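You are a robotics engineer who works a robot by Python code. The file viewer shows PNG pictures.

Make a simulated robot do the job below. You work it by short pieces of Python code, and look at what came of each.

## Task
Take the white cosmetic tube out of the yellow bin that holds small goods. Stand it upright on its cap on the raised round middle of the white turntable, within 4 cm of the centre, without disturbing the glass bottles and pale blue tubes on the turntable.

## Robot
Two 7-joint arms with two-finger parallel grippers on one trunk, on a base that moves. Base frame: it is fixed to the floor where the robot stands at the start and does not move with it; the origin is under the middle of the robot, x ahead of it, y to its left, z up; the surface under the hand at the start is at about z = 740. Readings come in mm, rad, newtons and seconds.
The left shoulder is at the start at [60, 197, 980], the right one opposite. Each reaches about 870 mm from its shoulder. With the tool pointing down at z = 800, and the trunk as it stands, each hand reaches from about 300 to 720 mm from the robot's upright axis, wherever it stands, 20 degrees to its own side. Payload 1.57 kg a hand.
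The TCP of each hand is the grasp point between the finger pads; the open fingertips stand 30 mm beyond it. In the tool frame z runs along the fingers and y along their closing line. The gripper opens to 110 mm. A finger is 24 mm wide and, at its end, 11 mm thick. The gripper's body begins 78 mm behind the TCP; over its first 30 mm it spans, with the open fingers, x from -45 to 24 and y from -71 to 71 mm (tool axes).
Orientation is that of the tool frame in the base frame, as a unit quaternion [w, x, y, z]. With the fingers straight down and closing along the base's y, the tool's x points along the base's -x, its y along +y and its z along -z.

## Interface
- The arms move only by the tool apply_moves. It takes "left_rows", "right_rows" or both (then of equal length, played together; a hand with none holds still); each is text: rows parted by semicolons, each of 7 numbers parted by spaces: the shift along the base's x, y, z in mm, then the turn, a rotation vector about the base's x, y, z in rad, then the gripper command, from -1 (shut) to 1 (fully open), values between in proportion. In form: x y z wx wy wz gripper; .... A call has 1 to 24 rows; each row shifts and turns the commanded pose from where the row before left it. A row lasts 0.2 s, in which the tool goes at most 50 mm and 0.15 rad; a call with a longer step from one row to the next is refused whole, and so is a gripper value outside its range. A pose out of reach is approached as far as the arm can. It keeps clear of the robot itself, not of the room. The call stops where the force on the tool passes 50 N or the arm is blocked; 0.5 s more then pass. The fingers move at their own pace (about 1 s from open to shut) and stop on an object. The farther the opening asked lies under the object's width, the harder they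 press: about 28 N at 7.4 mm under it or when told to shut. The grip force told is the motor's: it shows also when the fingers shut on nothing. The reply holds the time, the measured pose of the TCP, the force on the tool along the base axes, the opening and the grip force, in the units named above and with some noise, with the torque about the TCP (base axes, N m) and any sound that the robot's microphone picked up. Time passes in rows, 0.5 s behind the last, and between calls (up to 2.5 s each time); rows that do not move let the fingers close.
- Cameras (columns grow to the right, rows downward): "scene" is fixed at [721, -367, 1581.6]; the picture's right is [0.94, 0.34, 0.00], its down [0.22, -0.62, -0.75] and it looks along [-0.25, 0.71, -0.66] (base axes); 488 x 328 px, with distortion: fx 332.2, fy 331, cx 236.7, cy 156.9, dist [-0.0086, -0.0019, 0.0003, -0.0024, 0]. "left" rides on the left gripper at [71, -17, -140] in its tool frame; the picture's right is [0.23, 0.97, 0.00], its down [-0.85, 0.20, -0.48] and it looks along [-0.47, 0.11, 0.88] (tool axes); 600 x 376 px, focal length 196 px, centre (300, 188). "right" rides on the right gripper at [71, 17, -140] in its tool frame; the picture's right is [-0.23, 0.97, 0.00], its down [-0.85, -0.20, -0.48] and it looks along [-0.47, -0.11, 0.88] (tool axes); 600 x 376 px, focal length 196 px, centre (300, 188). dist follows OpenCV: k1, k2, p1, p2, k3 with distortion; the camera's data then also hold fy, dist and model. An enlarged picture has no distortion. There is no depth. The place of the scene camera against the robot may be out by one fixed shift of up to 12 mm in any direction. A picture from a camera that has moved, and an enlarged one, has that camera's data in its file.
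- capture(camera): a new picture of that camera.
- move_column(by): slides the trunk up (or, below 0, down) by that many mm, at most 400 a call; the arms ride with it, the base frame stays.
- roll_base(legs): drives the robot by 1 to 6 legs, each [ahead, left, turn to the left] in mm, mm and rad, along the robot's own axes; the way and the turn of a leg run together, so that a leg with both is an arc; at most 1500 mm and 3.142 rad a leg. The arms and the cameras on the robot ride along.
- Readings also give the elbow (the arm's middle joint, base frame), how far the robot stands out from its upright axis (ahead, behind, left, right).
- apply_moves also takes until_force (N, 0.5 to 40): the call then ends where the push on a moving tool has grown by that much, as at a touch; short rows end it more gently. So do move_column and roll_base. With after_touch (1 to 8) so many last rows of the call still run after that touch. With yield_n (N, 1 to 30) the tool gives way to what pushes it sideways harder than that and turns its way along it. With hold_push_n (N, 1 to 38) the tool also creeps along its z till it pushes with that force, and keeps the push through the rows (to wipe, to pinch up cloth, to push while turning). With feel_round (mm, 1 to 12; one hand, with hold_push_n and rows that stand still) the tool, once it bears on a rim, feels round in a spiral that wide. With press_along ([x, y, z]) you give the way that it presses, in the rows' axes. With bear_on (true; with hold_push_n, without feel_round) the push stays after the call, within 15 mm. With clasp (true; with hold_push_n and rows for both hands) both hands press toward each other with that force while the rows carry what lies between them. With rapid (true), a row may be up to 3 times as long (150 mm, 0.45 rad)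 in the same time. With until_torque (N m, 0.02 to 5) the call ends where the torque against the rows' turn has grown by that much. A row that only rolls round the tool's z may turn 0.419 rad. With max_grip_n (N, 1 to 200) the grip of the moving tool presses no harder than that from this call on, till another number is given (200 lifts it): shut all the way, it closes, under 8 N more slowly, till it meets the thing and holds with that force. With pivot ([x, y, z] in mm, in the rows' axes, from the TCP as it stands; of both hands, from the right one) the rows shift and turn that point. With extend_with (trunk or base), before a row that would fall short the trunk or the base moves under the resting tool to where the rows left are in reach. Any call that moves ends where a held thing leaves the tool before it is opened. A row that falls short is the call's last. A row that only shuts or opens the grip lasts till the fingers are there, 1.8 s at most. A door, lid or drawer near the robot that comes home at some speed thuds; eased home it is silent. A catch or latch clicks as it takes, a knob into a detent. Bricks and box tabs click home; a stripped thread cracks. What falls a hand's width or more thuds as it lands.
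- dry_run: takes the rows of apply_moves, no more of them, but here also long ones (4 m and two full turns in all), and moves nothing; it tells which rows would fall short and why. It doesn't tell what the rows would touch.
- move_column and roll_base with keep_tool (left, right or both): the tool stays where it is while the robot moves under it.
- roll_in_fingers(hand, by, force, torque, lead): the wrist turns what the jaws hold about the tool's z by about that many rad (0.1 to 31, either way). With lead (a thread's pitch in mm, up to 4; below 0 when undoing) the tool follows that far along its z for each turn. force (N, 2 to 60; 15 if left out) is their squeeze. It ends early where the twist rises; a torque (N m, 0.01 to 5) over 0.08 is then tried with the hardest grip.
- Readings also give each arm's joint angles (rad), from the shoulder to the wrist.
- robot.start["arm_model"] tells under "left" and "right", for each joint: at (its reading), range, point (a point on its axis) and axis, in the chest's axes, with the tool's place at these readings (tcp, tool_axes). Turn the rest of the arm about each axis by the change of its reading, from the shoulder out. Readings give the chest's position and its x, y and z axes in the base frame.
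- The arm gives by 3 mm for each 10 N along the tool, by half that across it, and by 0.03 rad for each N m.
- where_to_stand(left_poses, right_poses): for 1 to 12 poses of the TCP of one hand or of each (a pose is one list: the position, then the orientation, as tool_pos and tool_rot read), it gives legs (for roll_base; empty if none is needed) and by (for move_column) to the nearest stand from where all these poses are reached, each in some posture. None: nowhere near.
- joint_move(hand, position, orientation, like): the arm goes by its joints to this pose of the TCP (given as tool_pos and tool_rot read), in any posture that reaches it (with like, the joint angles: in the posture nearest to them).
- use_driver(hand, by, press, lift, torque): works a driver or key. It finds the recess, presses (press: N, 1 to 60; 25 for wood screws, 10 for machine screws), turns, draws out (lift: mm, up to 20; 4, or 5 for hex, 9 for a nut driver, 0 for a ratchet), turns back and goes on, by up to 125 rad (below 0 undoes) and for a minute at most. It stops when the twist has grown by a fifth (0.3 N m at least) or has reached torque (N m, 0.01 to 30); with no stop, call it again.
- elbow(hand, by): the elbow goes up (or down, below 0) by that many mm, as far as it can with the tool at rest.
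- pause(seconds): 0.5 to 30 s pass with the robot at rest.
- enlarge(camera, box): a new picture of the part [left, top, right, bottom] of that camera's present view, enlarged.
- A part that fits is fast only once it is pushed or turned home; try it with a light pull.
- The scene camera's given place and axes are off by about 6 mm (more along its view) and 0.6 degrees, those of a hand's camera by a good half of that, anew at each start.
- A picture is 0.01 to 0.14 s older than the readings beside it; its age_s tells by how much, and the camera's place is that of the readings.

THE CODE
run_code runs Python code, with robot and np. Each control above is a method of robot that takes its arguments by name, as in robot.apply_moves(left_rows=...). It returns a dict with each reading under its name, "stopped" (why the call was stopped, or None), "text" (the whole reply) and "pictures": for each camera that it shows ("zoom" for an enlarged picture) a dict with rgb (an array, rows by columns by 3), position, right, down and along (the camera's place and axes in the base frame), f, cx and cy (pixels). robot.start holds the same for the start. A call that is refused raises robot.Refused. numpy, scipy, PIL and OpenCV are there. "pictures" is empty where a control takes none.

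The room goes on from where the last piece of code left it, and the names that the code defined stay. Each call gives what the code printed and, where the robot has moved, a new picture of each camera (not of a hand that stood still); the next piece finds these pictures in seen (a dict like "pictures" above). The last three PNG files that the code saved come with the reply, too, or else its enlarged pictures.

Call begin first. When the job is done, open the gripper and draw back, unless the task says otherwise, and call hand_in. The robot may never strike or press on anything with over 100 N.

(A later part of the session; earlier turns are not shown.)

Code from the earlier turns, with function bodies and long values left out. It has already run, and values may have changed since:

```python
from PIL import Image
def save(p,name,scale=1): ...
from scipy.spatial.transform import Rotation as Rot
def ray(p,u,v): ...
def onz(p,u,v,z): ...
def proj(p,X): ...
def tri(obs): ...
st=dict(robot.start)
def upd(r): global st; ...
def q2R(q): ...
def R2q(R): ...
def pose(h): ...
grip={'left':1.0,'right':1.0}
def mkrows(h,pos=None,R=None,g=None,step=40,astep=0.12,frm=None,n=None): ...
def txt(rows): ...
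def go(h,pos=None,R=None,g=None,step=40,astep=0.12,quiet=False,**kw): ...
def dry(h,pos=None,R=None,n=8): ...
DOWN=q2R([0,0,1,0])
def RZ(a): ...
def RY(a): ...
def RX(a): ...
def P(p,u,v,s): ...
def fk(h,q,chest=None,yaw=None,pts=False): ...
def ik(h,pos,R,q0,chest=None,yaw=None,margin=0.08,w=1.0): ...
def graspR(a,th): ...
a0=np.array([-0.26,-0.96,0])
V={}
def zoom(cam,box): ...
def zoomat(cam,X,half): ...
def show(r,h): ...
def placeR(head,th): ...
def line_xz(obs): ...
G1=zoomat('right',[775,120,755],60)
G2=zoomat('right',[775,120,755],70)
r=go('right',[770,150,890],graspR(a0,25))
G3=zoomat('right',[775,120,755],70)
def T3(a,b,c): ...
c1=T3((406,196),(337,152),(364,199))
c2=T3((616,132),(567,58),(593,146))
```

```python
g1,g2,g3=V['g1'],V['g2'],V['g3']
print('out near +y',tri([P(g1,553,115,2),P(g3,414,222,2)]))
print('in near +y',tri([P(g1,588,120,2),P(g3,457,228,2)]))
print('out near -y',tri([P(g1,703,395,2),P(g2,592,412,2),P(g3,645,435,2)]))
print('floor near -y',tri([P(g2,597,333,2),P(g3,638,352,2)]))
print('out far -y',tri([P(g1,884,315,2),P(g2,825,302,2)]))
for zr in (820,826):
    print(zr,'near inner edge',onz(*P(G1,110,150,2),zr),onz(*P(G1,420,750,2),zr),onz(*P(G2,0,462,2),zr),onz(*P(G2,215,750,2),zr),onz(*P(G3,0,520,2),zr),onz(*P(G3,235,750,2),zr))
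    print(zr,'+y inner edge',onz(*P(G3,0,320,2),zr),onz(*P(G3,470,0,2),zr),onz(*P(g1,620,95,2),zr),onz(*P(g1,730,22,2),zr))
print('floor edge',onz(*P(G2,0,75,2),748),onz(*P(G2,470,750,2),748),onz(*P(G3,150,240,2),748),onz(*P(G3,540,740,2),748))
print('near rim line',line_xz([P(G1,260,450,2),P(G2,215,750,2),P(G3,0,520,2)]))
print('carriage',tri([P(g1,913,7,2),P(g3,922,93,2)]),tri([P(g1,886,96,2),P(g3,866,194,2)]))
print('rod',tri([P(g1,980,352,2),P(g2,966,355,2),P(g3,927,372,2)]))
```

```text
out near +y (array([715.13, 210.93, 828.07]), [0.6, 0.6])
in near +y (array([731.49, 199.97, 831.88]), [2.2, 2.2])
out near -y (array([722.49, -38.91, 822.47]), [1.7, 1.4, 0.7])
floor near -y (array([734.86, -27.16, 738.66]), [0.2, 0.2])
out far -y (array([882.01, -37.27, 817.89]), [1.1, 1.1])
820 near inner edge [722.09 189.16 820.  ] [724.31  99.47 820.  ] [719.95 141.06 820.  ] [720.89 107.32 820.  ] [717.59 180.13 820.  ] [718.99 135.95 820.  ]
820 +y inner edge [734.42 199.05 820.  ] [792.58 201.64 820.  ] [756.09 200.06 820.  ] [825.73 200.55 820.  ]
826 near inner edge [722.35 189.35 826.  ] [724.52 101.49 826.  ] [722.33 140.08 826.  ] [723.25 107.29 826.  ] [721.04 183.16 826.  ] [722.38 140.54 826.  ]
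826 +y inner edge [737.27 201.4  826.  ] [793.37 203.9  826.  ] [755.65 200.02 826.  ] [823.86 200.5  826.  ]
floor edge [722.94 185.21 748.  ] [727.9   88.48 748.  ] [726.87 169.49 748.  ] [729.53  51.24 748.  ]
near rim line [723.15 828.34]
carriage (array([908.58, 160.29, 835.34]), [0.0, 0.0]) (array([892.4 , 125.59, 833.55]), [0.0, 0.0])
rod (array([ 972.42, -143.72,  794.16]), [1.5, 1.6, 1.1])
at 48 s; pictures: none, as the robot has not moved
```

```python
from PIL import ImageDraw
Cc=np.array([758.5,90.7,757.5]); Ct=np.array([773.5,154.9,750.3])
ax=(Cc-Ct)/np.linalg.norm(Cc-Ct); ah=np.array([ax[0],ax[1],0]);ah/=np.linalg.norm(ah); print(ax,ah)
def gcmd(mm): return mm/55-1
Rg=graspR(ah,28)
r=go('right',[772,140,880],Rg,g=gcmd(38))
r=upd(robot.apply_moves(right_rows=txt([[0]*6+[grip['right']]]*4))); show(r,'right')
def overlay(p,pts,name,scale=2,lines=()):
    im=Image.fromarray(np.asarray(p['rgb']).astype(np.uint8)); im=im.resize((int(im.width*scale),int(im.height*scale)),Image.LANCZOS); d=ImageDraw.Draw(im)
    f=lambda X:tuple((proj(p,X)+0.5)*scale-0.5)
    for X in pts:
        u,v=f(X); d.ellipse([u-3,v-3,u+3,v+3],outline=(255,0,0))
    for a,b in lines: d.line([f(a),f(b)],fill=(0,255,255))
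    im.save(name)
def fingerlines(h):
    p,Rr=pose(h);w=st[h+'_opening']/2; ls=[]
    for s in(-1,1):
        c=[p+Rr.apply(x) for x in([12,s*w,-30],[12,s*w,30],[-12,s*w,30],[-12,s*w,-30])]
        ls+=[(c[0],c[1]),(c[1],c[2]),(c[2],c[3])]
    return ls
F1=zoom('right',[230,110,370,230]); overlay(F1,[],'a.png',2,fingerlines('right'))
p,Rr=pose('right')
F2=zoomat('scene',p-Rr.apply([0,0,40]),55); save(F2,'b.png',2)
```

```text
[-0.23 -0.97  0.11] [-0.23 -0.97  0.  ]
right pos [773.9 140.5 881.5] z [-0.109, -0.461, -0.881] y [0.974, -0.227, -0.002] F [0.3, 0.0, -0.5] open 37.8 gf 0.1 stopped None
  q [1.187, 1.208, -1.021, 0.609, 0.433, 1.627, 1.655] elbow [487.7, 264.9, 1070.9] base [5.2, 121.3, 1.565] chest [5.6, 122.5, 979.1]
right pos [774.2 140.5 881.2] z [-0.109, -0.461, -0.881] y [0.974, -0.227, -0.002] F [0.5, -0.4, -1.4] open 37.8 gf 0.2 stopped None
  q [1.189, 1.208, -1.021, 0.609, 0.433, 1.628, 1.655] elbow [487.3, 261.4, 1072.3] base [5.3, 121.3, 1.565] chest [5.8, 122.5, 979.1]
at 50 s; pictures: scene, right, a.png, b.png
```

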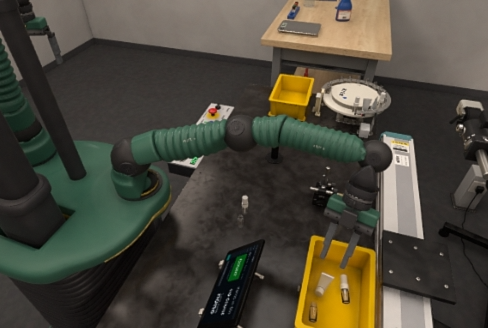

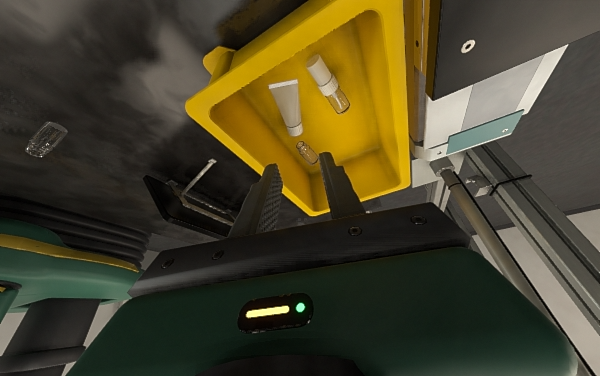

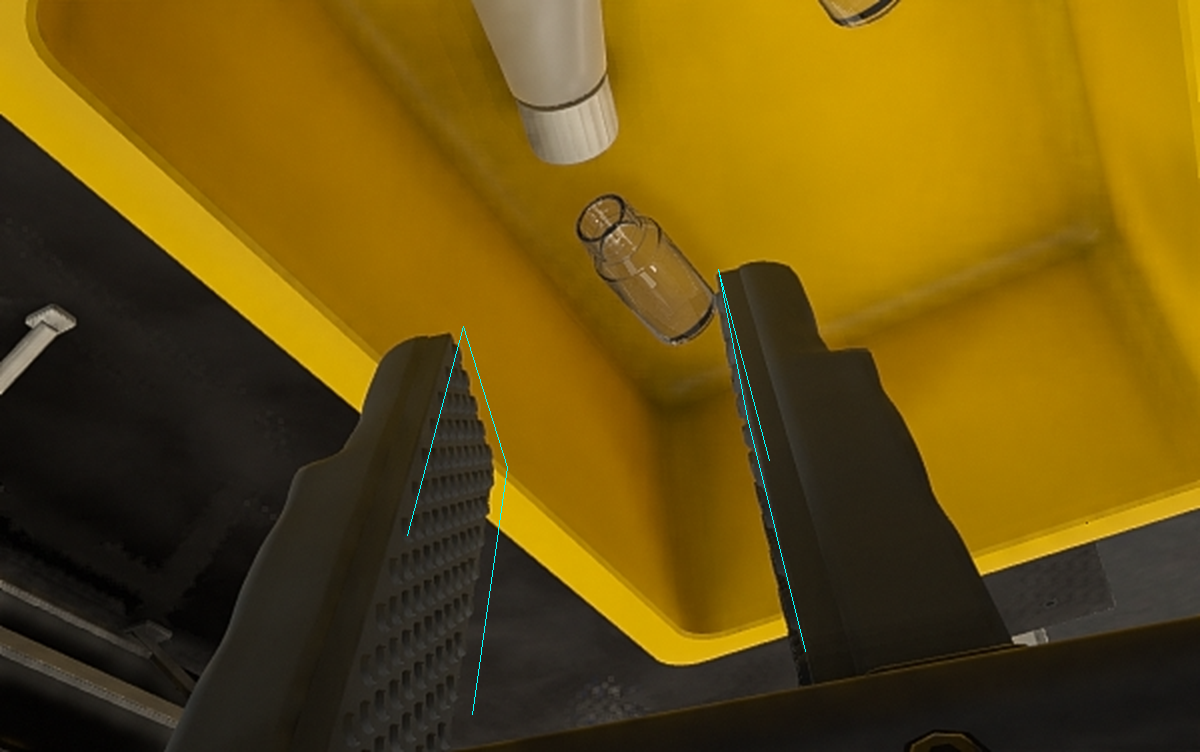

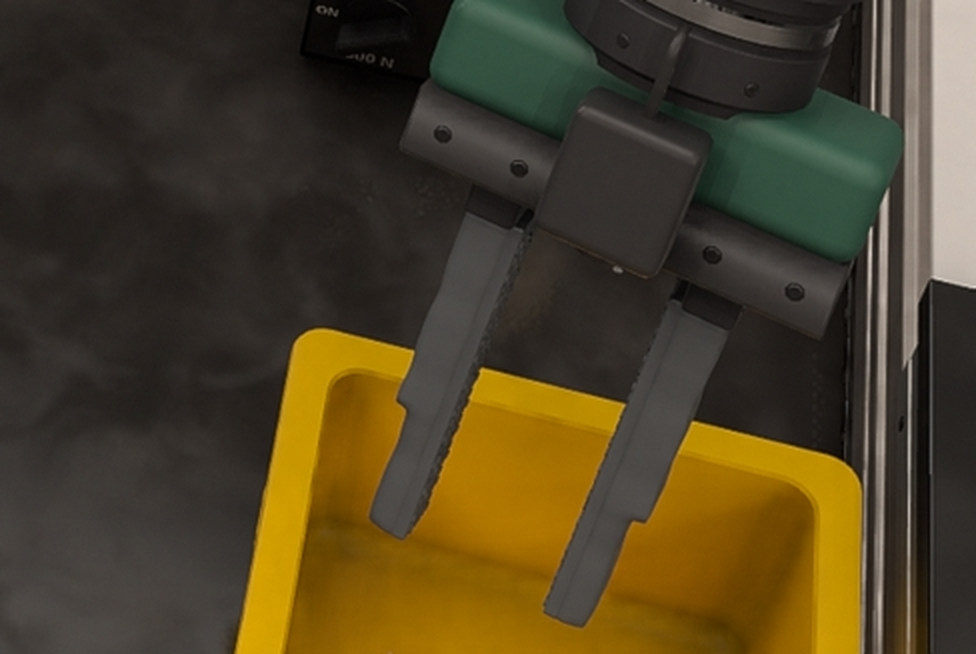

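```python
zt=Rg.apply([0,0,1]); xt=Rg.apply([1,0,0])
Pc=Cc-18*ax
tipz=748+12*abs(xt[2]); tip=Pc+zt*(tipz-Pc[2])/zt[2]; TCPg=tip-30*zt; print(Pc,tip,TCPg)
r=go('right',TCPg+[0,0,70],Rg,step=20)
r=go('right',TCPg+[0,0,25],Rg,step=10,until_force=5)
upd(robot.pause(seconds=0.7)); show(r,'right')
F3=zoom('right',[230,90,370,210])
p,Rr=pose('right'); dz=p-TCPg
ls=[(a-[0,0,dz[2]],b-[0,0,dz[2]]) for a,b in fingerlines('right')]
overlay(F3,[c1[0],c2[0],Cc,Pc],'a.png',2,ls+[(Cc,Ct)]); print(dz)
F4=zoom('scene',[285,225,385,315]); save(F4,'b.png',2)
```

```text
[762.57 108.12 755.55] [762.34 107.13 753.63] [765.54 120.85 780.12]
right pos [764.1 119.2 848.9] z [-0.104, -0.45, -0.887] y [0.974, -0.227, 0.001] F [0.4, 0.1, -0.3] open 37.8 gf 0.1 stopped None
  q [1.133, 1.182, -1.018, 0.838, 0.431, 1.464, 1.602] elbow [480.7, 279.0, 1079.9] base [5.3, 121.3, 1.565] chest [5.8, 122.6, 979.1]
right pos [767.2 121.5 805.3] z [-0.106, -0.46, -0.882] y [0.973, -0.23, 0.003] F [0.3, 0.6, 0.5] open 37.8 gf 0.0 stopped None
  q [1.126, 1.251, -0.993, 0.853, 0.445, 1.393, 1.641] elbow [486.7, 279.0, 1060.1] base [5.3, 121.3, 1.565] chest [5.9, 122.5, 979.1]
right pos [767.4 121.3 805.5] z [-0.105, -0.459, -0.882] y [0.973, -0.229, 0.004] F [1.2, 0.0, -0.7] open 37.8 gf 0.0 stopped None
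  q [1.127, 1.251, -0.993, 0.852, 0.445, 1.393, 1.639] elbow [486.7, 279.0, 1060.1] base [5.3, 121.3, 1.565] chest [5.8, 122.5, 979.1]
[ 1.86  0.45 25.38]
at 54 s; pictures: scene, right, a.png, b.png
```

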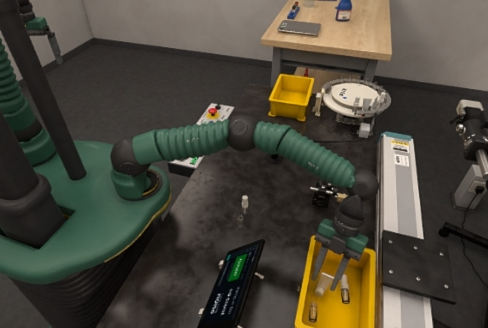

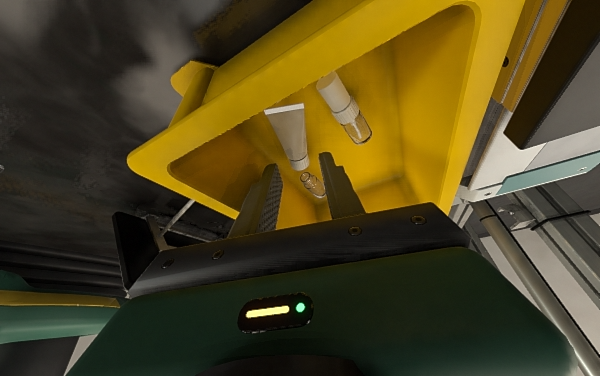

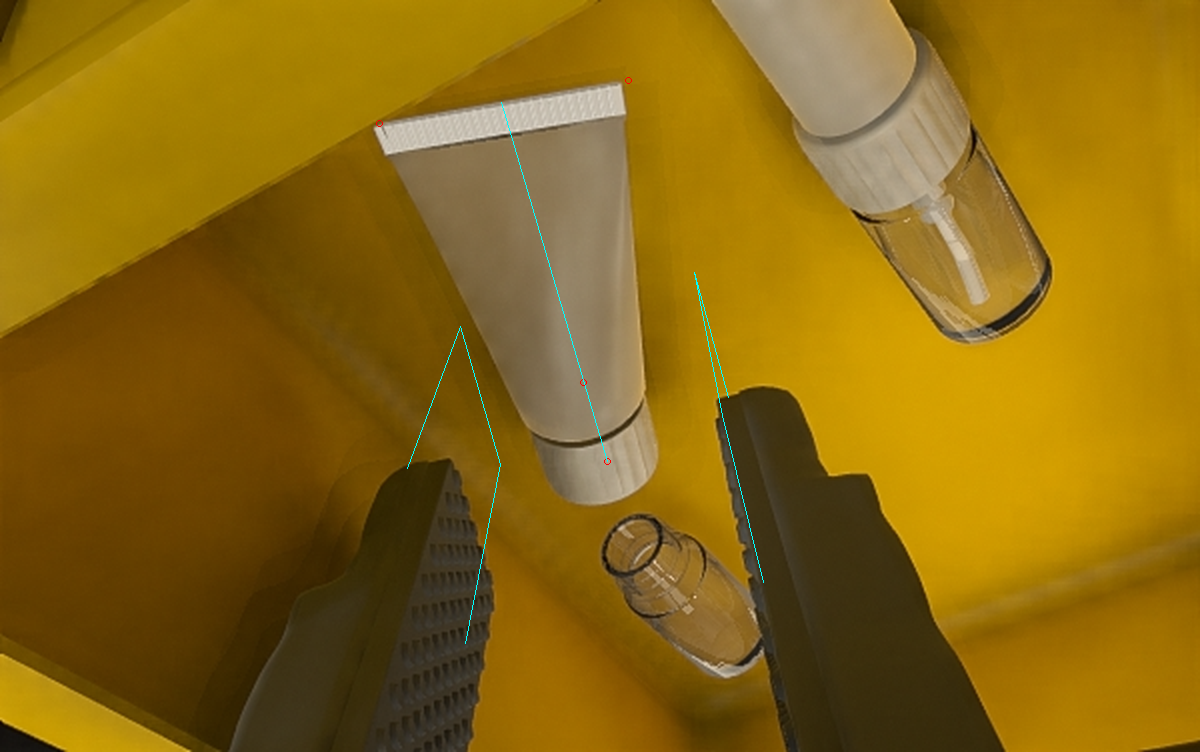

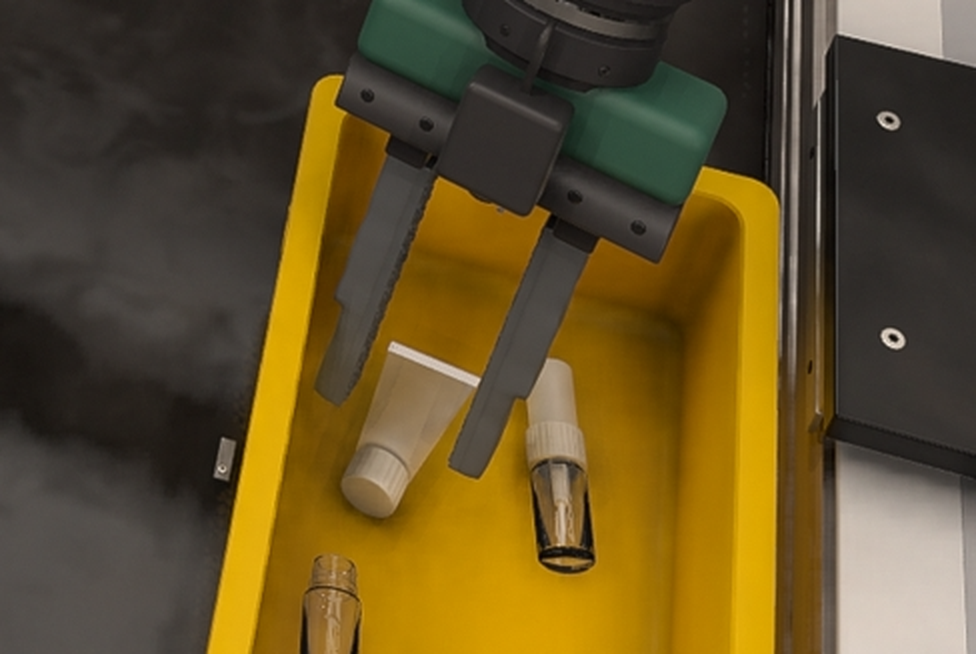

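```python
r=go('right',TCPg+[-0.5,0,8],Rg,step=6,until_force=4)
if not r['stopped']:
    r=go('right',TCPg+[-0.5,0,-4],Rg,step=1.2,until_force=2.5)
r2=upd(robot.pause(seconds=0.7)); show(r2,'right')
F3=zoom('right',[230,90,370,210]); overlay(F3,[c1[0],c2[0],Cc,Pc],'a.png',2,fingerlines('right')+[(Cc,Ct)])
F4=zoom('scene',[285,225,385,315]); save(F4,'b.png',2)
```

```text
right pos [763.3 121.4 787.6] z [-0.109, -0.459, -0.882] y [0.973, -0.23, -0.0] F [0.6, 0.8, -0.8] open 37.8 gf 0.0 stopped None
  q [1.105, 1.274, -1.016, 0.892, 0.48, 1.361, 1.63] elbow [482.7, 290.2, 1050.5] base [5.3, 121.3, 1.565] chest [5.7, 122.3, 977.4]
right pos [767.4 119.5 777.4] z [-0.112, -0.459, -0.881] y [0.973, -0.232, -0.002] F [0.1, 0.2, -0.9] open 37.8 gf 0.1 stopped None
  q [1.124, 1.299, -1.007, 0.864, 0.483, 1.358, 1.639] elbow [488.0, 286.5, 1041.0] base [5.3, 121.3, 1.565] chest [5.8, 122.3, 977.5]
right pos [767.3 119.5 777.4] z [-0.109, -0.459, -0.882] y [0.973, -0.23, -0.0] F [1.0, -0.5, -1.0] open 37.8 gf 0.1 stopped None
  q [1.124, 1.299, -1.007, 0.866, 0.483, 1.358, 1.639] elbow [488.0, 286.5, 1041.0] base [5.3, 121.3, 1.565] chest [5.7, 122.3, 977.5]
at 58 s; pictures: scene, right, a.png, b.png
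```

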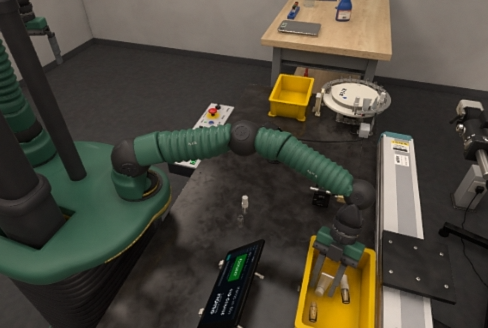

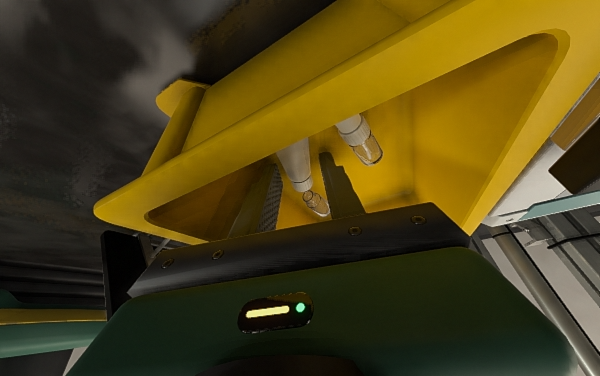

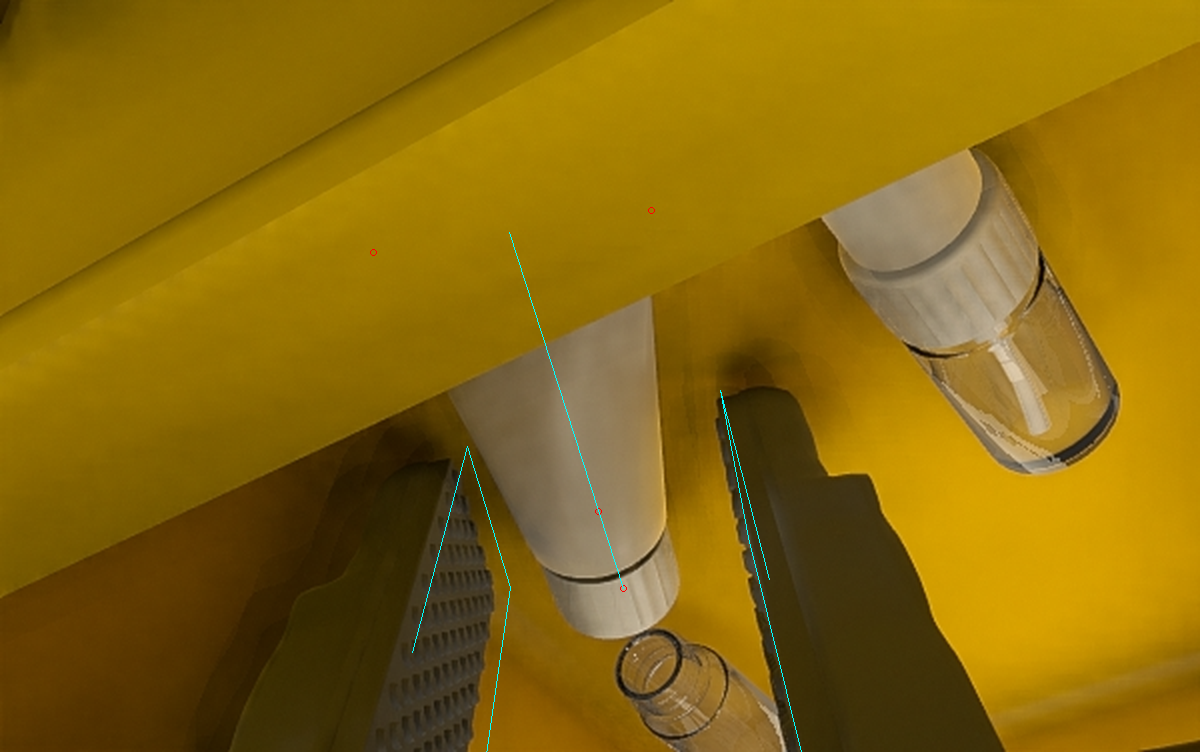

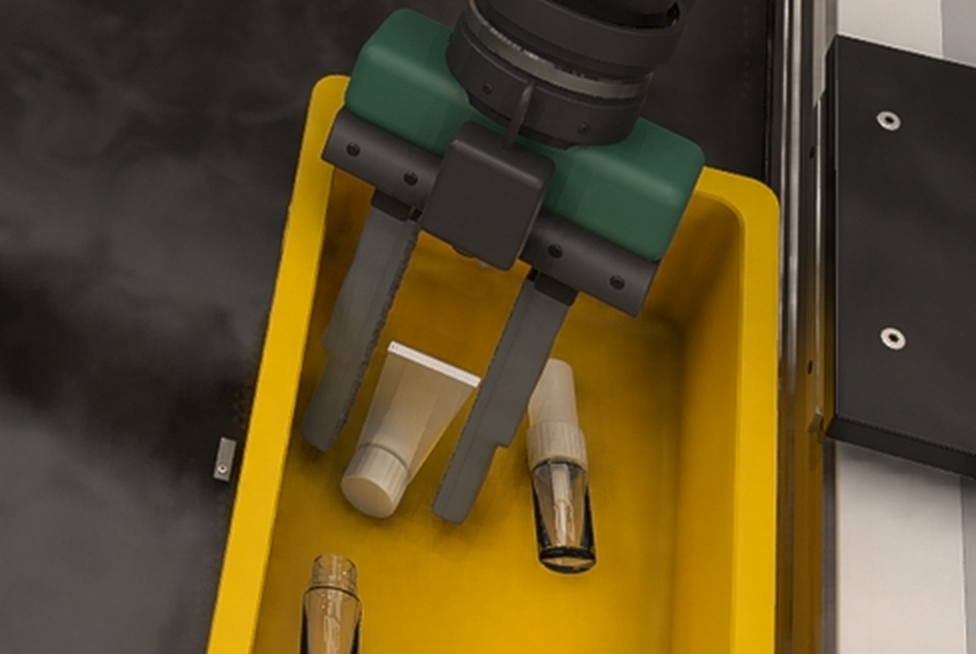

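```python
def rel(h,d=(0,0,0),w=(0,0,0),n=1,g=None,**kw):
    if g is not None: grip[h]=g
    rows=[list(np.array(d,float)/n)+list(np.array(w,float)/n)+[grip[h]]]*n
    r=upd(robot.apply_moves(**{h+'_rows':txt(rows)},**kw)); show(r,h); return r
r=rel('right',(-1,0,-7),n=10,until_force=2.5)
r2=upd(robot.pause(seconds=0.7)); show(r2,'right')
F3=zoom('right',[230,90,370,210]); overlay(F3,[],'a.png',2)
F4=zoom('scene',[300,255,360,305]); save(F4,'b.png',2)
```

```text
right pos [766.6 119.2 777.1] z [-0.112, -0.459, -0.881] y [0.973, -0.232, -0.002] F [-0.1, 0.0, 0.4] open 37.8 gf 0.1 stopped stopped in row 5 (right hand): the force on the tool changed by as much as was asked; the commanded pose now lies on the row's line, as far along as the tool got
  q [1.124, 1.299, -1.007, 0.869, 0.483, 1.354, 1.637] elbow [488.0, 286.5, 1041.0] base [5.3, 121.3, 1.565] chest [5.7, 122.4, 977.4]
  !! stopped in row 5 (right hand): the force on the tool changed by as much as was asked; the commanded pose now lies on the row's line, as far along as the tool got
right pos [766.9 118.9 777. ] z [-0.109, -0.459, -0.882] y [0.973, -0.23, -0.0] F [-0.1, -0.2, 2.1] open 37.9 gf 0.0 stopped None
  q [1.126, 1.3, -1.005, 0.866, 0.483, 1.354, 1.637] elbow [486.6, 284.2, 1040.8] base [5.3, 121.3, 1.565] chest [5.5, 122.4, 977.5]
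at 60 s; pictures: scene, a.png, b.png
```

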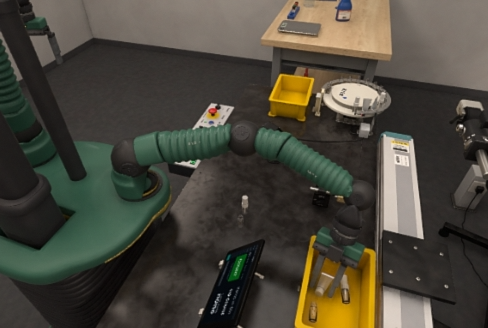

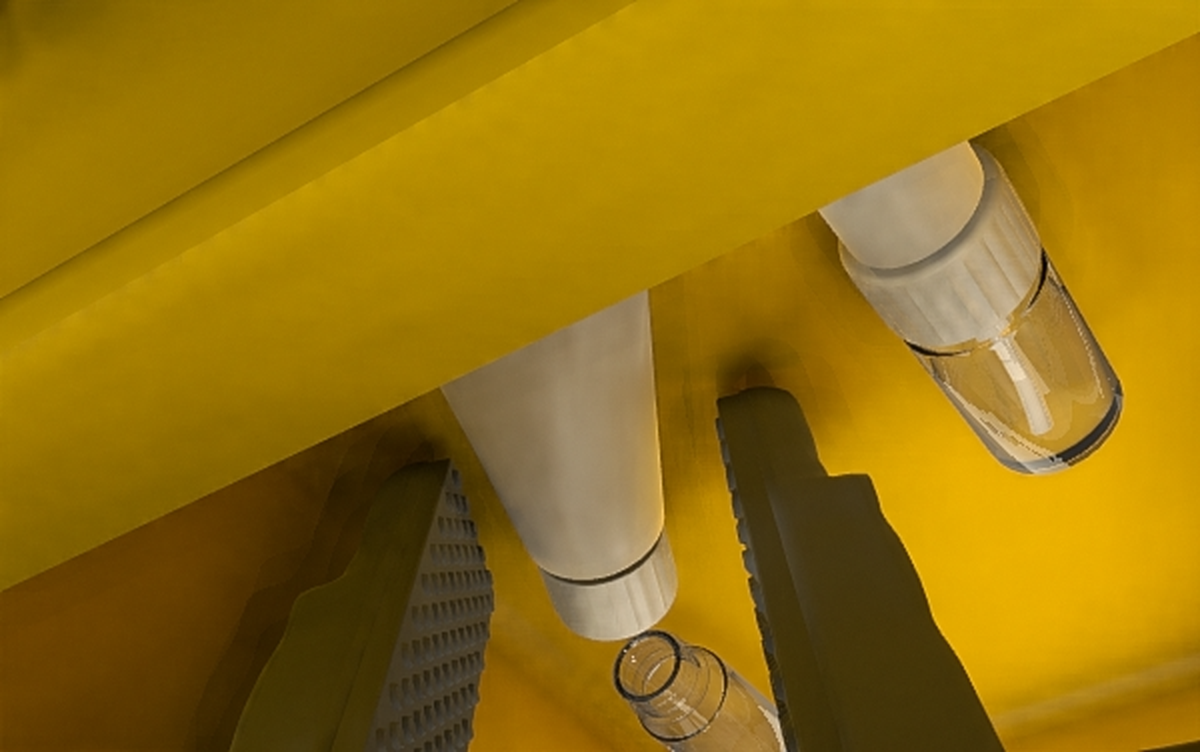

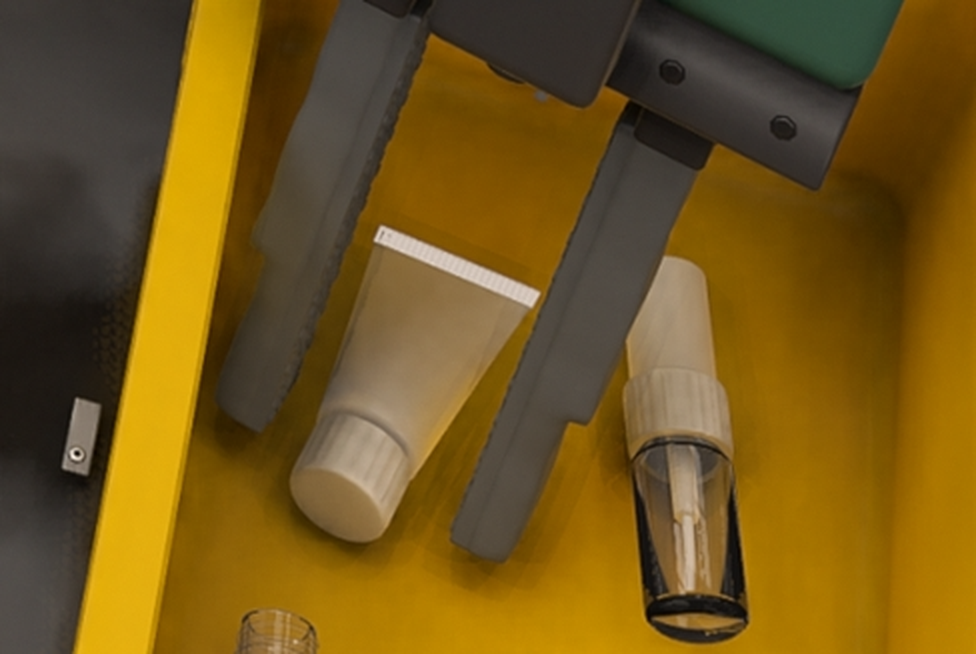

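```python
r=rel('right',(-1,0,1.2),n=2)
r=rel('right',n=6,g=-1,max_grip_n=10)
r2=upd(robot.pause(seconds=0.7)); show(r2,'right')
F3=zoom('right',[230,90,370,210]); overlay(F3,[],'a.png',2)
F4=zoom('scene',[300,255,360,305]); save(F4,'b.png',2)
```

```text
right pos [765.6 119.  777.1] z [-0.109, -0.459, -0.882] y [0.973, -0.23, -0.0] F [0.7, 0.4, 0.9] open 38.1 gf 0.1 stopped None
  q [1.121, 1.293, -1.007, 0.876, 0.482, 1.351, 1.634] elbow [486.7, 284.5, 1043.3] base [5.3, 121.3, 1.565] chest [5.7, 122.4, 977.4]
right pos [764.9 117.4 778.3] z [-0.112, -0.459, -0.881] y [0.973, -0.232, -0.002] F [-0.5, 1.3, 1.2] open 22.7 gf 8.3 stopped None
  q [1.129, 1.297, -1.004, 0.86, 0.482, 1.361, 1.635] elbow [492.1, 282.6, 1039.6] base [5.3, 121.3, 1.565] chest [5.4, 122.4, 977.5]
right pos [764.8 117.3 778.3] z [-0.112, -0.459, -0.881] y [0.973, -0.232, -0.002] F [-0.3, -0.9, 2.4] open 22.7 gf 8.0 stopped None
  q [1.129, 1.297, -1.005, 0.86, 0.482, 1.361, 1.635] elbow [492.1, 282.6, 1039.6] base [5.3, 121.3, 1.565] chest [5.4, 122.4, 977.5]
at 64 s; pictures: scene, right, a.png, b.png
```

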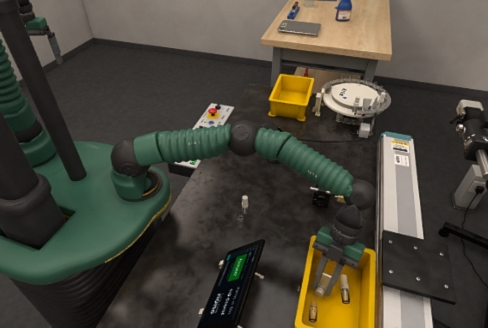

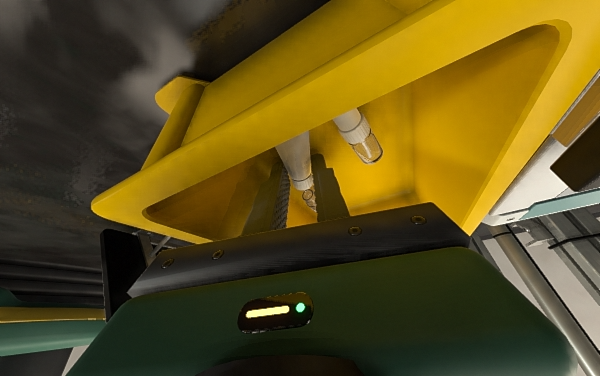

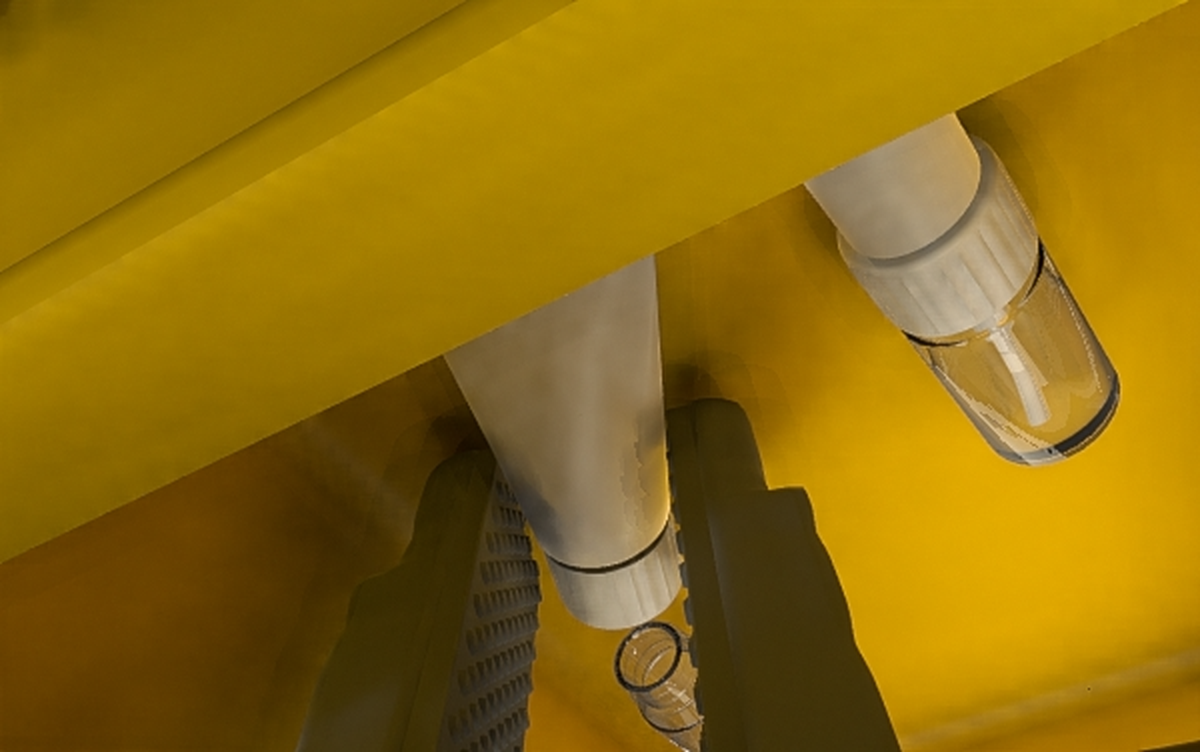

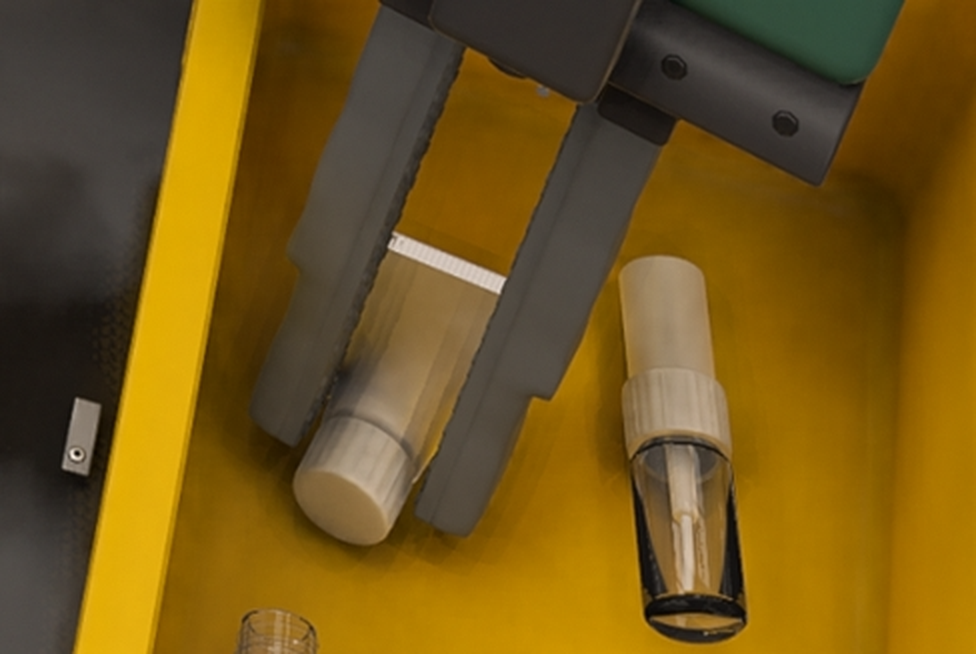

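```python
r=rel('right',n=4,g=gcmd(36))
r=rel('right',-5*ah,n=4,until_force=5)
r2=upd(robot.pause(seconds=0.5)); show(r2,'right')
def circ(C,a,r,n=24):
    a=np.array(a)/np.linalg.norm(a); u=np.cross(a,[0.3,0.1,1]);u/=np.linalg.norm(u);v=np.cross(a,u)
    p=[C+r*(np.cos(t)*u+np.sin(t)*v) for t in np.linspace(0,2*np.pi,n+1)]; return list(zip(p[:-1],p[1:]))
F3=zoom('right',[260,130,350,210]); overlay(F3,[],'a.png',2,circ(Cc,ax,9.8)+circ(Cc-14*ax,ax,9.8)+fingerlines('right'))
F4=zoom('scene',[300,255,360,305]); save(F4,'b.png',2)
```

```text
right pos [764.7 117.6 778.6] z [-0.104, -0.456, -0.884] y [0.973, -0.229, 0.003] F [0.4, 0.1, 0.6] open 36.4 gf 0.2 stopped None
  q [1.121, 1.29, -1.005, 0.881, 0.483, 1.347, 1.634] elbow [486.2, 285.4, 1041.8] base [5.3, 121.3, 1.565] chest [5.7, 122.3, 977.5]
right pos [766.7 122.6 777. ] z [-0.104, -0.456, -0.884] y [0.973, -0.229, 0.003] F [-0.7, 0.6, 0.4] open 36.4 gf 0.1 stopped None
  q [1.115, 1.293, -1.004, 0.874, 0.483, 1.353, 1.644] elbow [486.3, 287.8, 1041.4] base [5.3, 121.3, 1.565] chest [5.7, 122.3, 977.5]
right pos [766.7 122.7 776.9] z [-0.104, -0.456, -0.884] y [0.973, -0.229, 0.003] F [0.0, 0.5, 1.0] open 36.4 gf 0.0 stopped None
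  q [1.115, 1.293, -1.004, 0.874, 0.483, 1.353, 1.644] elbow [486.3, 287.8, 1041.4] base [5.3, 121.3, 1.565] chest [5.7, 122.3, 977.5]
at 67 s; pictures: scene, right, a.png, b.png
```

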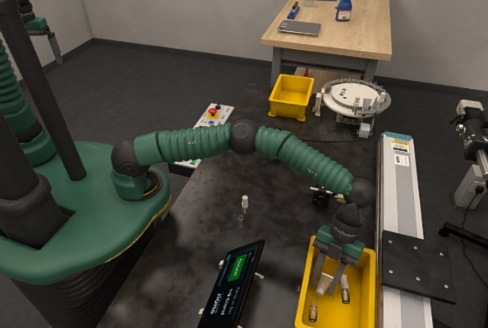

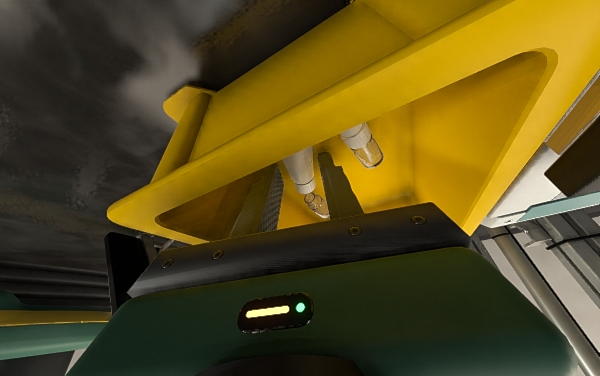

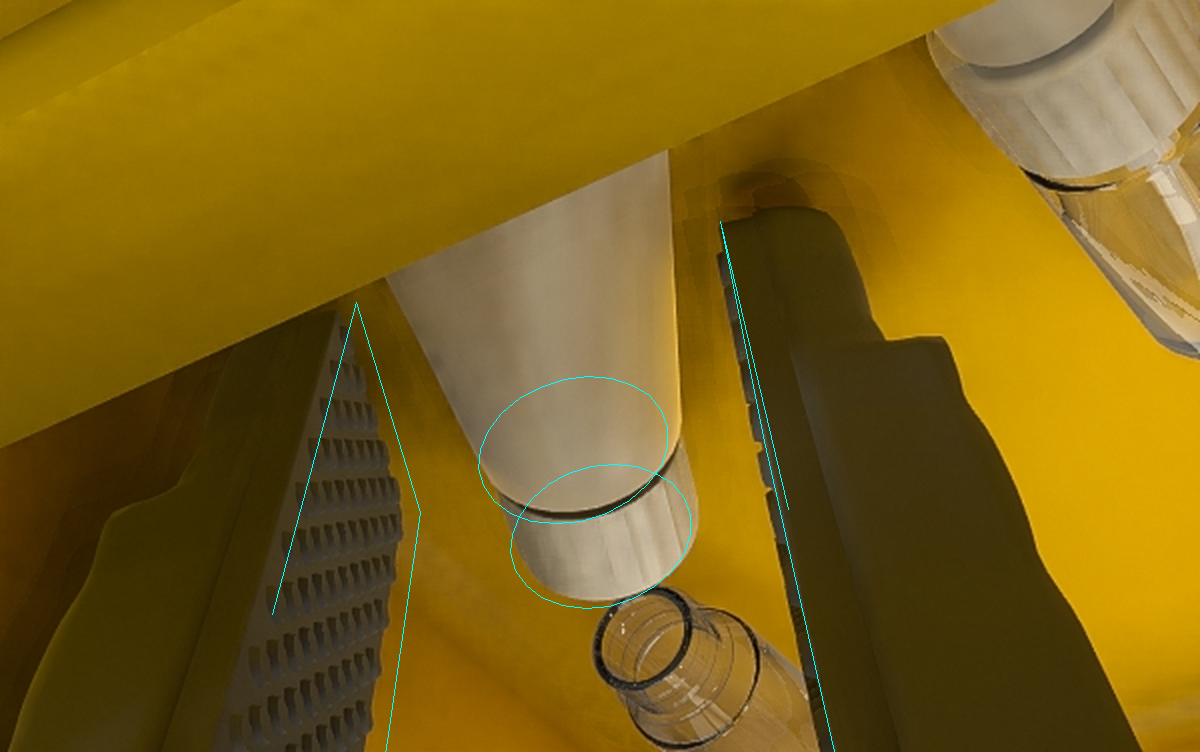

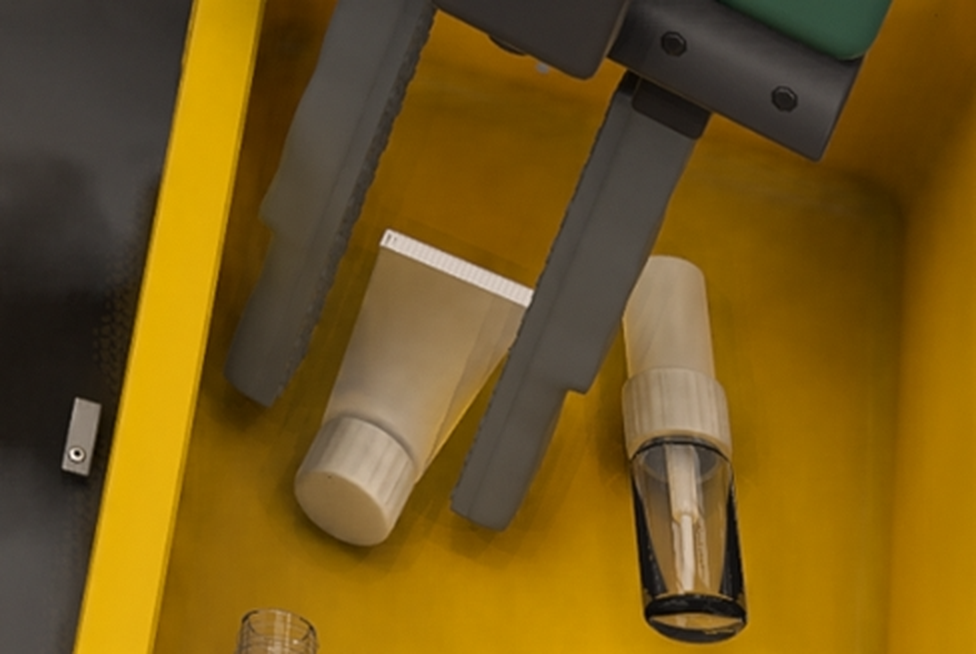

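```python
r=rel('right',(0,0,0.6),n=1)
r=rel('right',n=6,g=-1,max_grip_n=12)
pg,Rg_=pose('right')
H0=zoom('right',[260,130,350,210]); save(H0,'a.png',1.5)
r=rel('right',(0,0,20),n=5)
r2=upd(robot.pause(seconds=0.7)); show(r2,'right')
H1=zoom('right',[260,130,350,210]); save(H1,'b.png',1.5)
F4=zoom('scene',[300,250,360,300]); save(F4,'c.png',2)
```

```text
right pos [766.7 122.7 776.9] z [-0.104, -0.456, -0.884] y [0.973, -0.229, 0.003] F [0.1, -0.1, -0.2] open 36.4 gf 0.1 stopped None
  q [1.115, 1.293, -1.004, 0.874, 0.483, 1.353, 1.644] elbow [486.3, 287.8, 1041.4] base [5.3, 121.3, 1.565] chest [5.7, 122.4, 977.5]
right pos [766.2 124.2 778. ] z [-0.111, -0.457, -0.883] y [0.973, -0.231, -0.003] F [-0.4, 0.3, 0.0] open 24.4 gf 10.1 stopped None
  q [1.117, 1.297, -1.004, 0.864, 0.482, 1.361, 1.646] elbow [488.1, 288.8, 1043.8] base [5.3, 121.3, 1.565] chest [5.7, 122.4, 977.5]
right pos [767.1 123.1 799.3] z [-0.109, -0.457, -0.883] y [0.973, -0.23, -0.0] F [-0.2, -0.4, -0.7] open 24.4 gf 10.0 stopped None
  q [1.126, 1.269, -1.012, 0.84, 0.468, 1.401, 1.637] elbow [487.3, 279.9, 1049.4] base [5.3, 121.3, 1.565] chest [5.7, 122.4, 977.5]
right pos [767.1 123.1 799.2] z [-0.111, -0.457, -0.883] y [0.973, -0.231, -0.003] F [0.8, -1.1, 0.1] open 24.4 gf 10.4 stopped None
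  q [1.126, 1.269, -1.011, 0.84, 0.468, 1.401, 1.637] elbow [487.3, 279.9, 1049.4] base [5.3, 121.3, 1.565] chest [5.7, 122.3, 977.5]
at 71 s; pictures: scene, right, a.png, b.png, c.png
```

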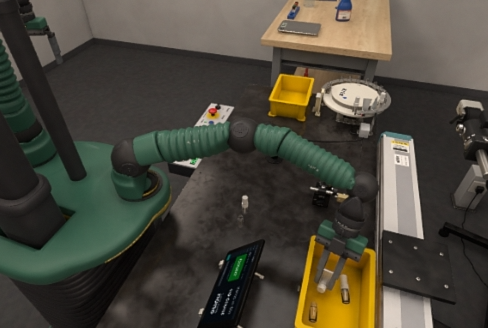

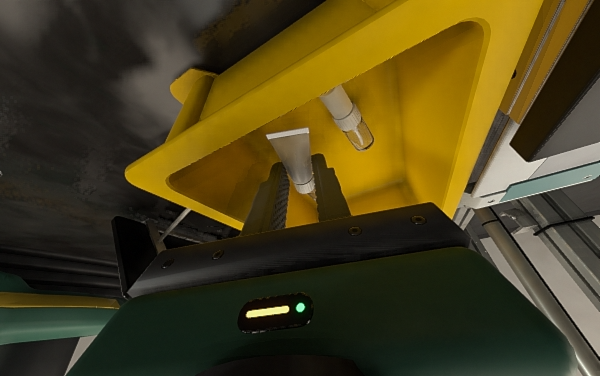

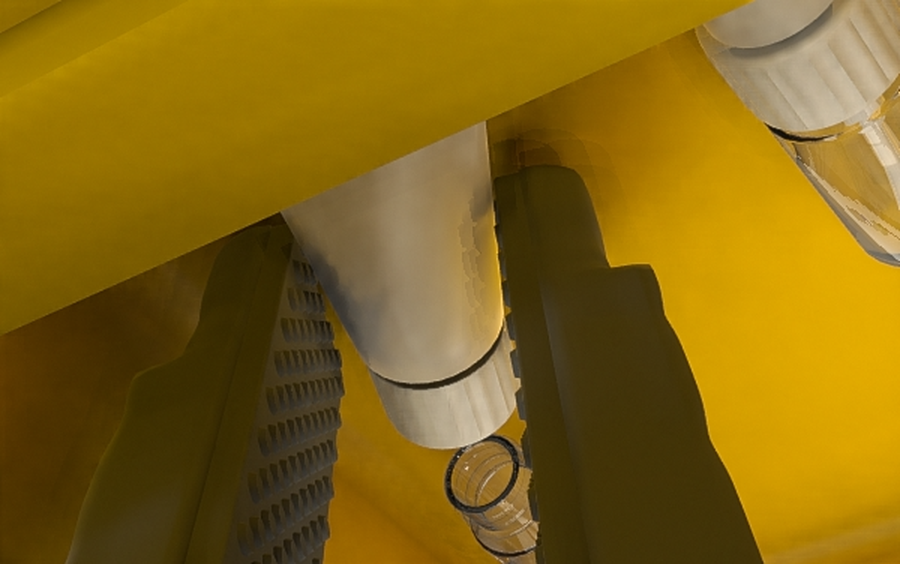

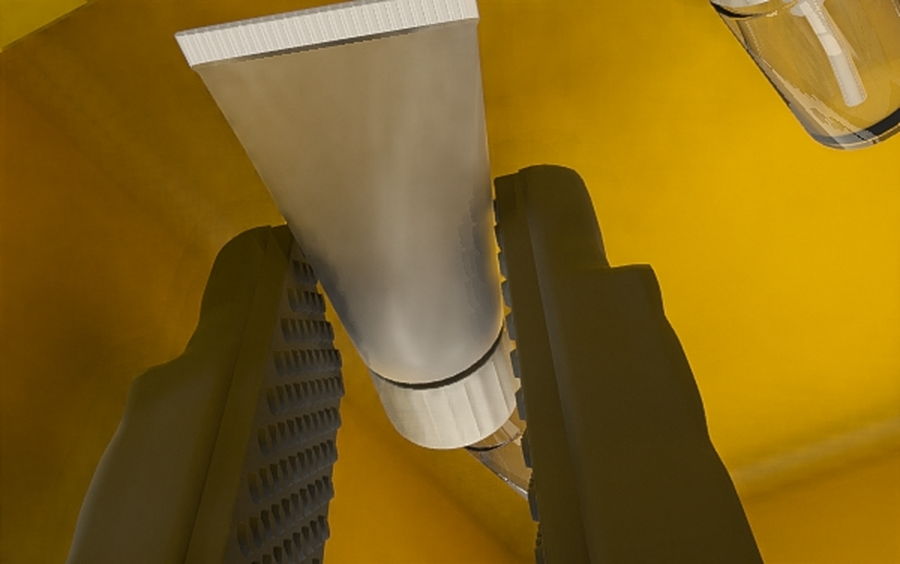

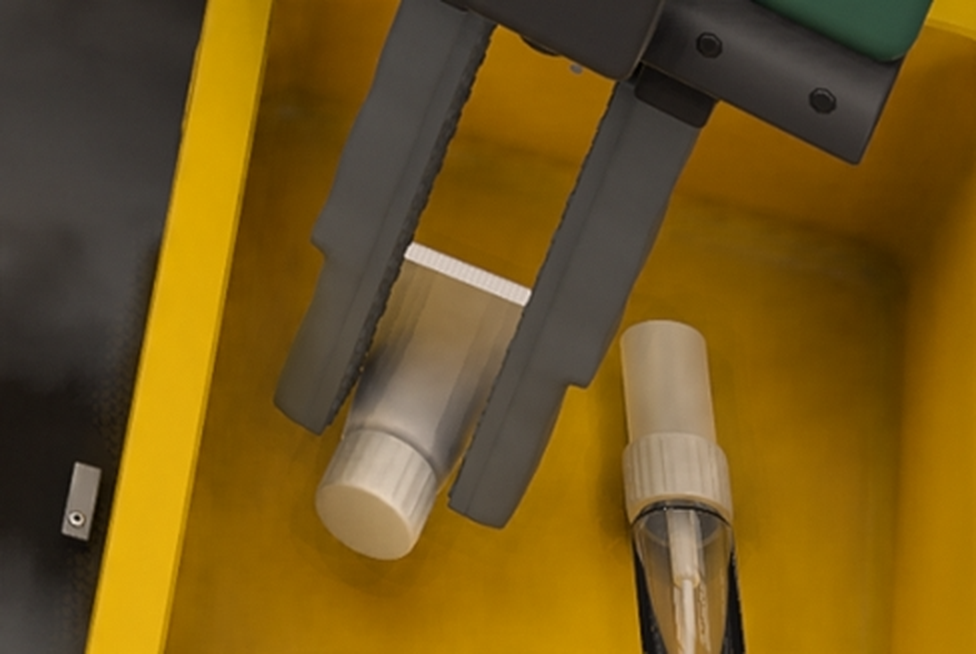

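```python
r=go('right',[765,123,930],None,step=15)
a_t=Rg_.inv().apply(ax); C_t=Rg_.inv().apply(Cc+[0.7,0.7,-1]-pg); print('axis in tool',a_t,'cap end in tool',C_t)
def uprightR(head,a_t):
    a=a_t/np.linalg.norm(a_t); f=np.array([0,0,1.])-a[2]*a; f/=np.linalg.norm(f)
    A=np.c_[a,f,np.cross(a,f)]
    d=np.array([0,0,-1.]);F=np.array([np.cos(np.radians(head)),np.sin(np.radians(head)),0]);B=np.c_[d,F,np.cross(d,F)]
    return Rot.from_matrix(B@A.T)
def simpath(h,pos,R,n=8,q=None,frm=None,chest=None,yaw=None):
    p0,R0=frm or pose(h); q=np.array(st[h+'_joint angles']) if q is None else q; w=(R*R0.inv()).as_rotvec()
    for i in range(1,n+1):
        q,e=ik(h,p0+(np.array(pos)-p0)*i/n,Rot.from_rotvec(w*i/n)*R0,q,chest,yaw); print(q,round(e,1),fk(h,q,chest,yaw,True)[2][3].round())
    return q
Ru=uprightR(65,a_t)
simpath('right',[660,300,980],Ru)
dry('right',[660,300,980],Ru,n=16)
```

```text
right pos [764.9 121.7 929.2] z [-0.111, -0.457, -0.883] y [0.973, -0.231, -0.003] F [-0.5, 0.3, 0.2] open 24.4 gf 10.5 stopped None
  q [1.222, 1.131, -1.035, 0.581, 0.407, 1.7, 1.597] elbow [483.5, 249.0, 1092.6] base [5.3, 121.3, 1.565] chest [5.6, 122.1, 977.5]
axis in tool [-0.93  0.    0.37] cap end in tool [-19.49   0.83  34.73]
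[ 1.14  0.98 -1.    0.85  0.49  1.58  1.57] 0.0 [ 460.  264. 1135.]
[ 1.1   0.84 -0.97  1.06  0.59  1.49  1.53] 0.0 [ 436.  265. 1170.]
[ 1.08  0.71 -0.93  1.24  0.7   1.41  1.47] 0.0 [ 411.  258. 1199.]
[ 1.08  0.6  -0.89  1.42  0.83  1.35  1.4 ] 0.0 [ 388.  246. 1222.]
[ 1.09  0.5  -0.85  1.59  0.98  1.29  1.29] 0.0 [ 367.  233. 1239.]
[ 1.12  0.43 -0.81  1.75  1.16  1.27  1.16] 0.0 [ 351.  222. 1250.]
[ 1.15  0.38 -0.76  1.91  1.36  1.3   1.01] 0.0 [ 343.  214. 1256.]
[ 1.19  0.38 -0.71  2.05  1.57  1.37  0.84] 0.0 [ 343.  210. 1256.]
every row is in reach
at 73 s; pictures: scene, right
```

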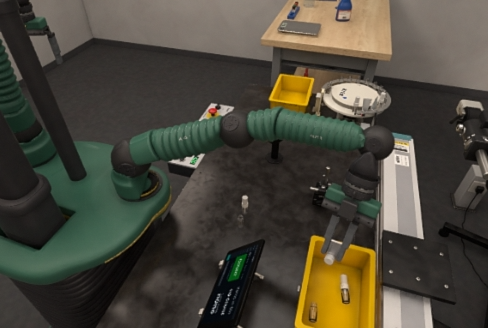

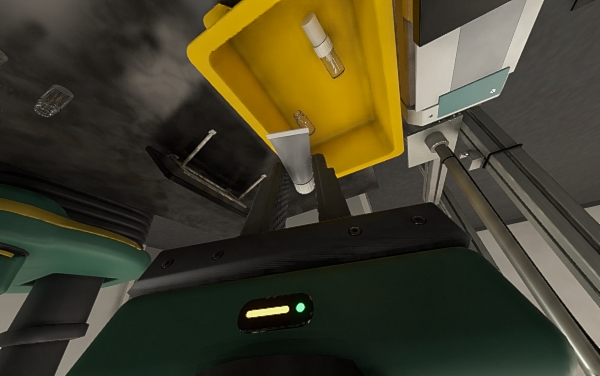

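```python
H2=zoom('right',[250,115,350,205]); save(H2,'a.png',1.5)
r=go('right',[660,300,980],Ru,step=15,astep=0.08)
upd(robot.pause(seconds=0.7))
H3=zoom('right',[250,115,350,205]); save(H3,'b.png',1.5)
p,Rr=pose('right')
F4=zoomat('scene',p+Rr.apply([0,0,25]),35); save(F4,'c.png',2)
```

```text
right pos [660.3 304.1 979.1] z [0.397, 0.84, -0.37] y [0.904, -0.427, 0.001] F [0.8, -0.3, 0.0] open 24.4 gf 10.1 stopped None
  q [1.22, 0.365, -0.661, 2.051, 1.559, 1.353, 0.845] elbow [337.8, 205.6, 1257.6] base [5.3, 121.3, 1.565] chest [5.0, 121.9, 976.3]
at 79 s; pictures: scene, right, a.png, b.png, c.png
```

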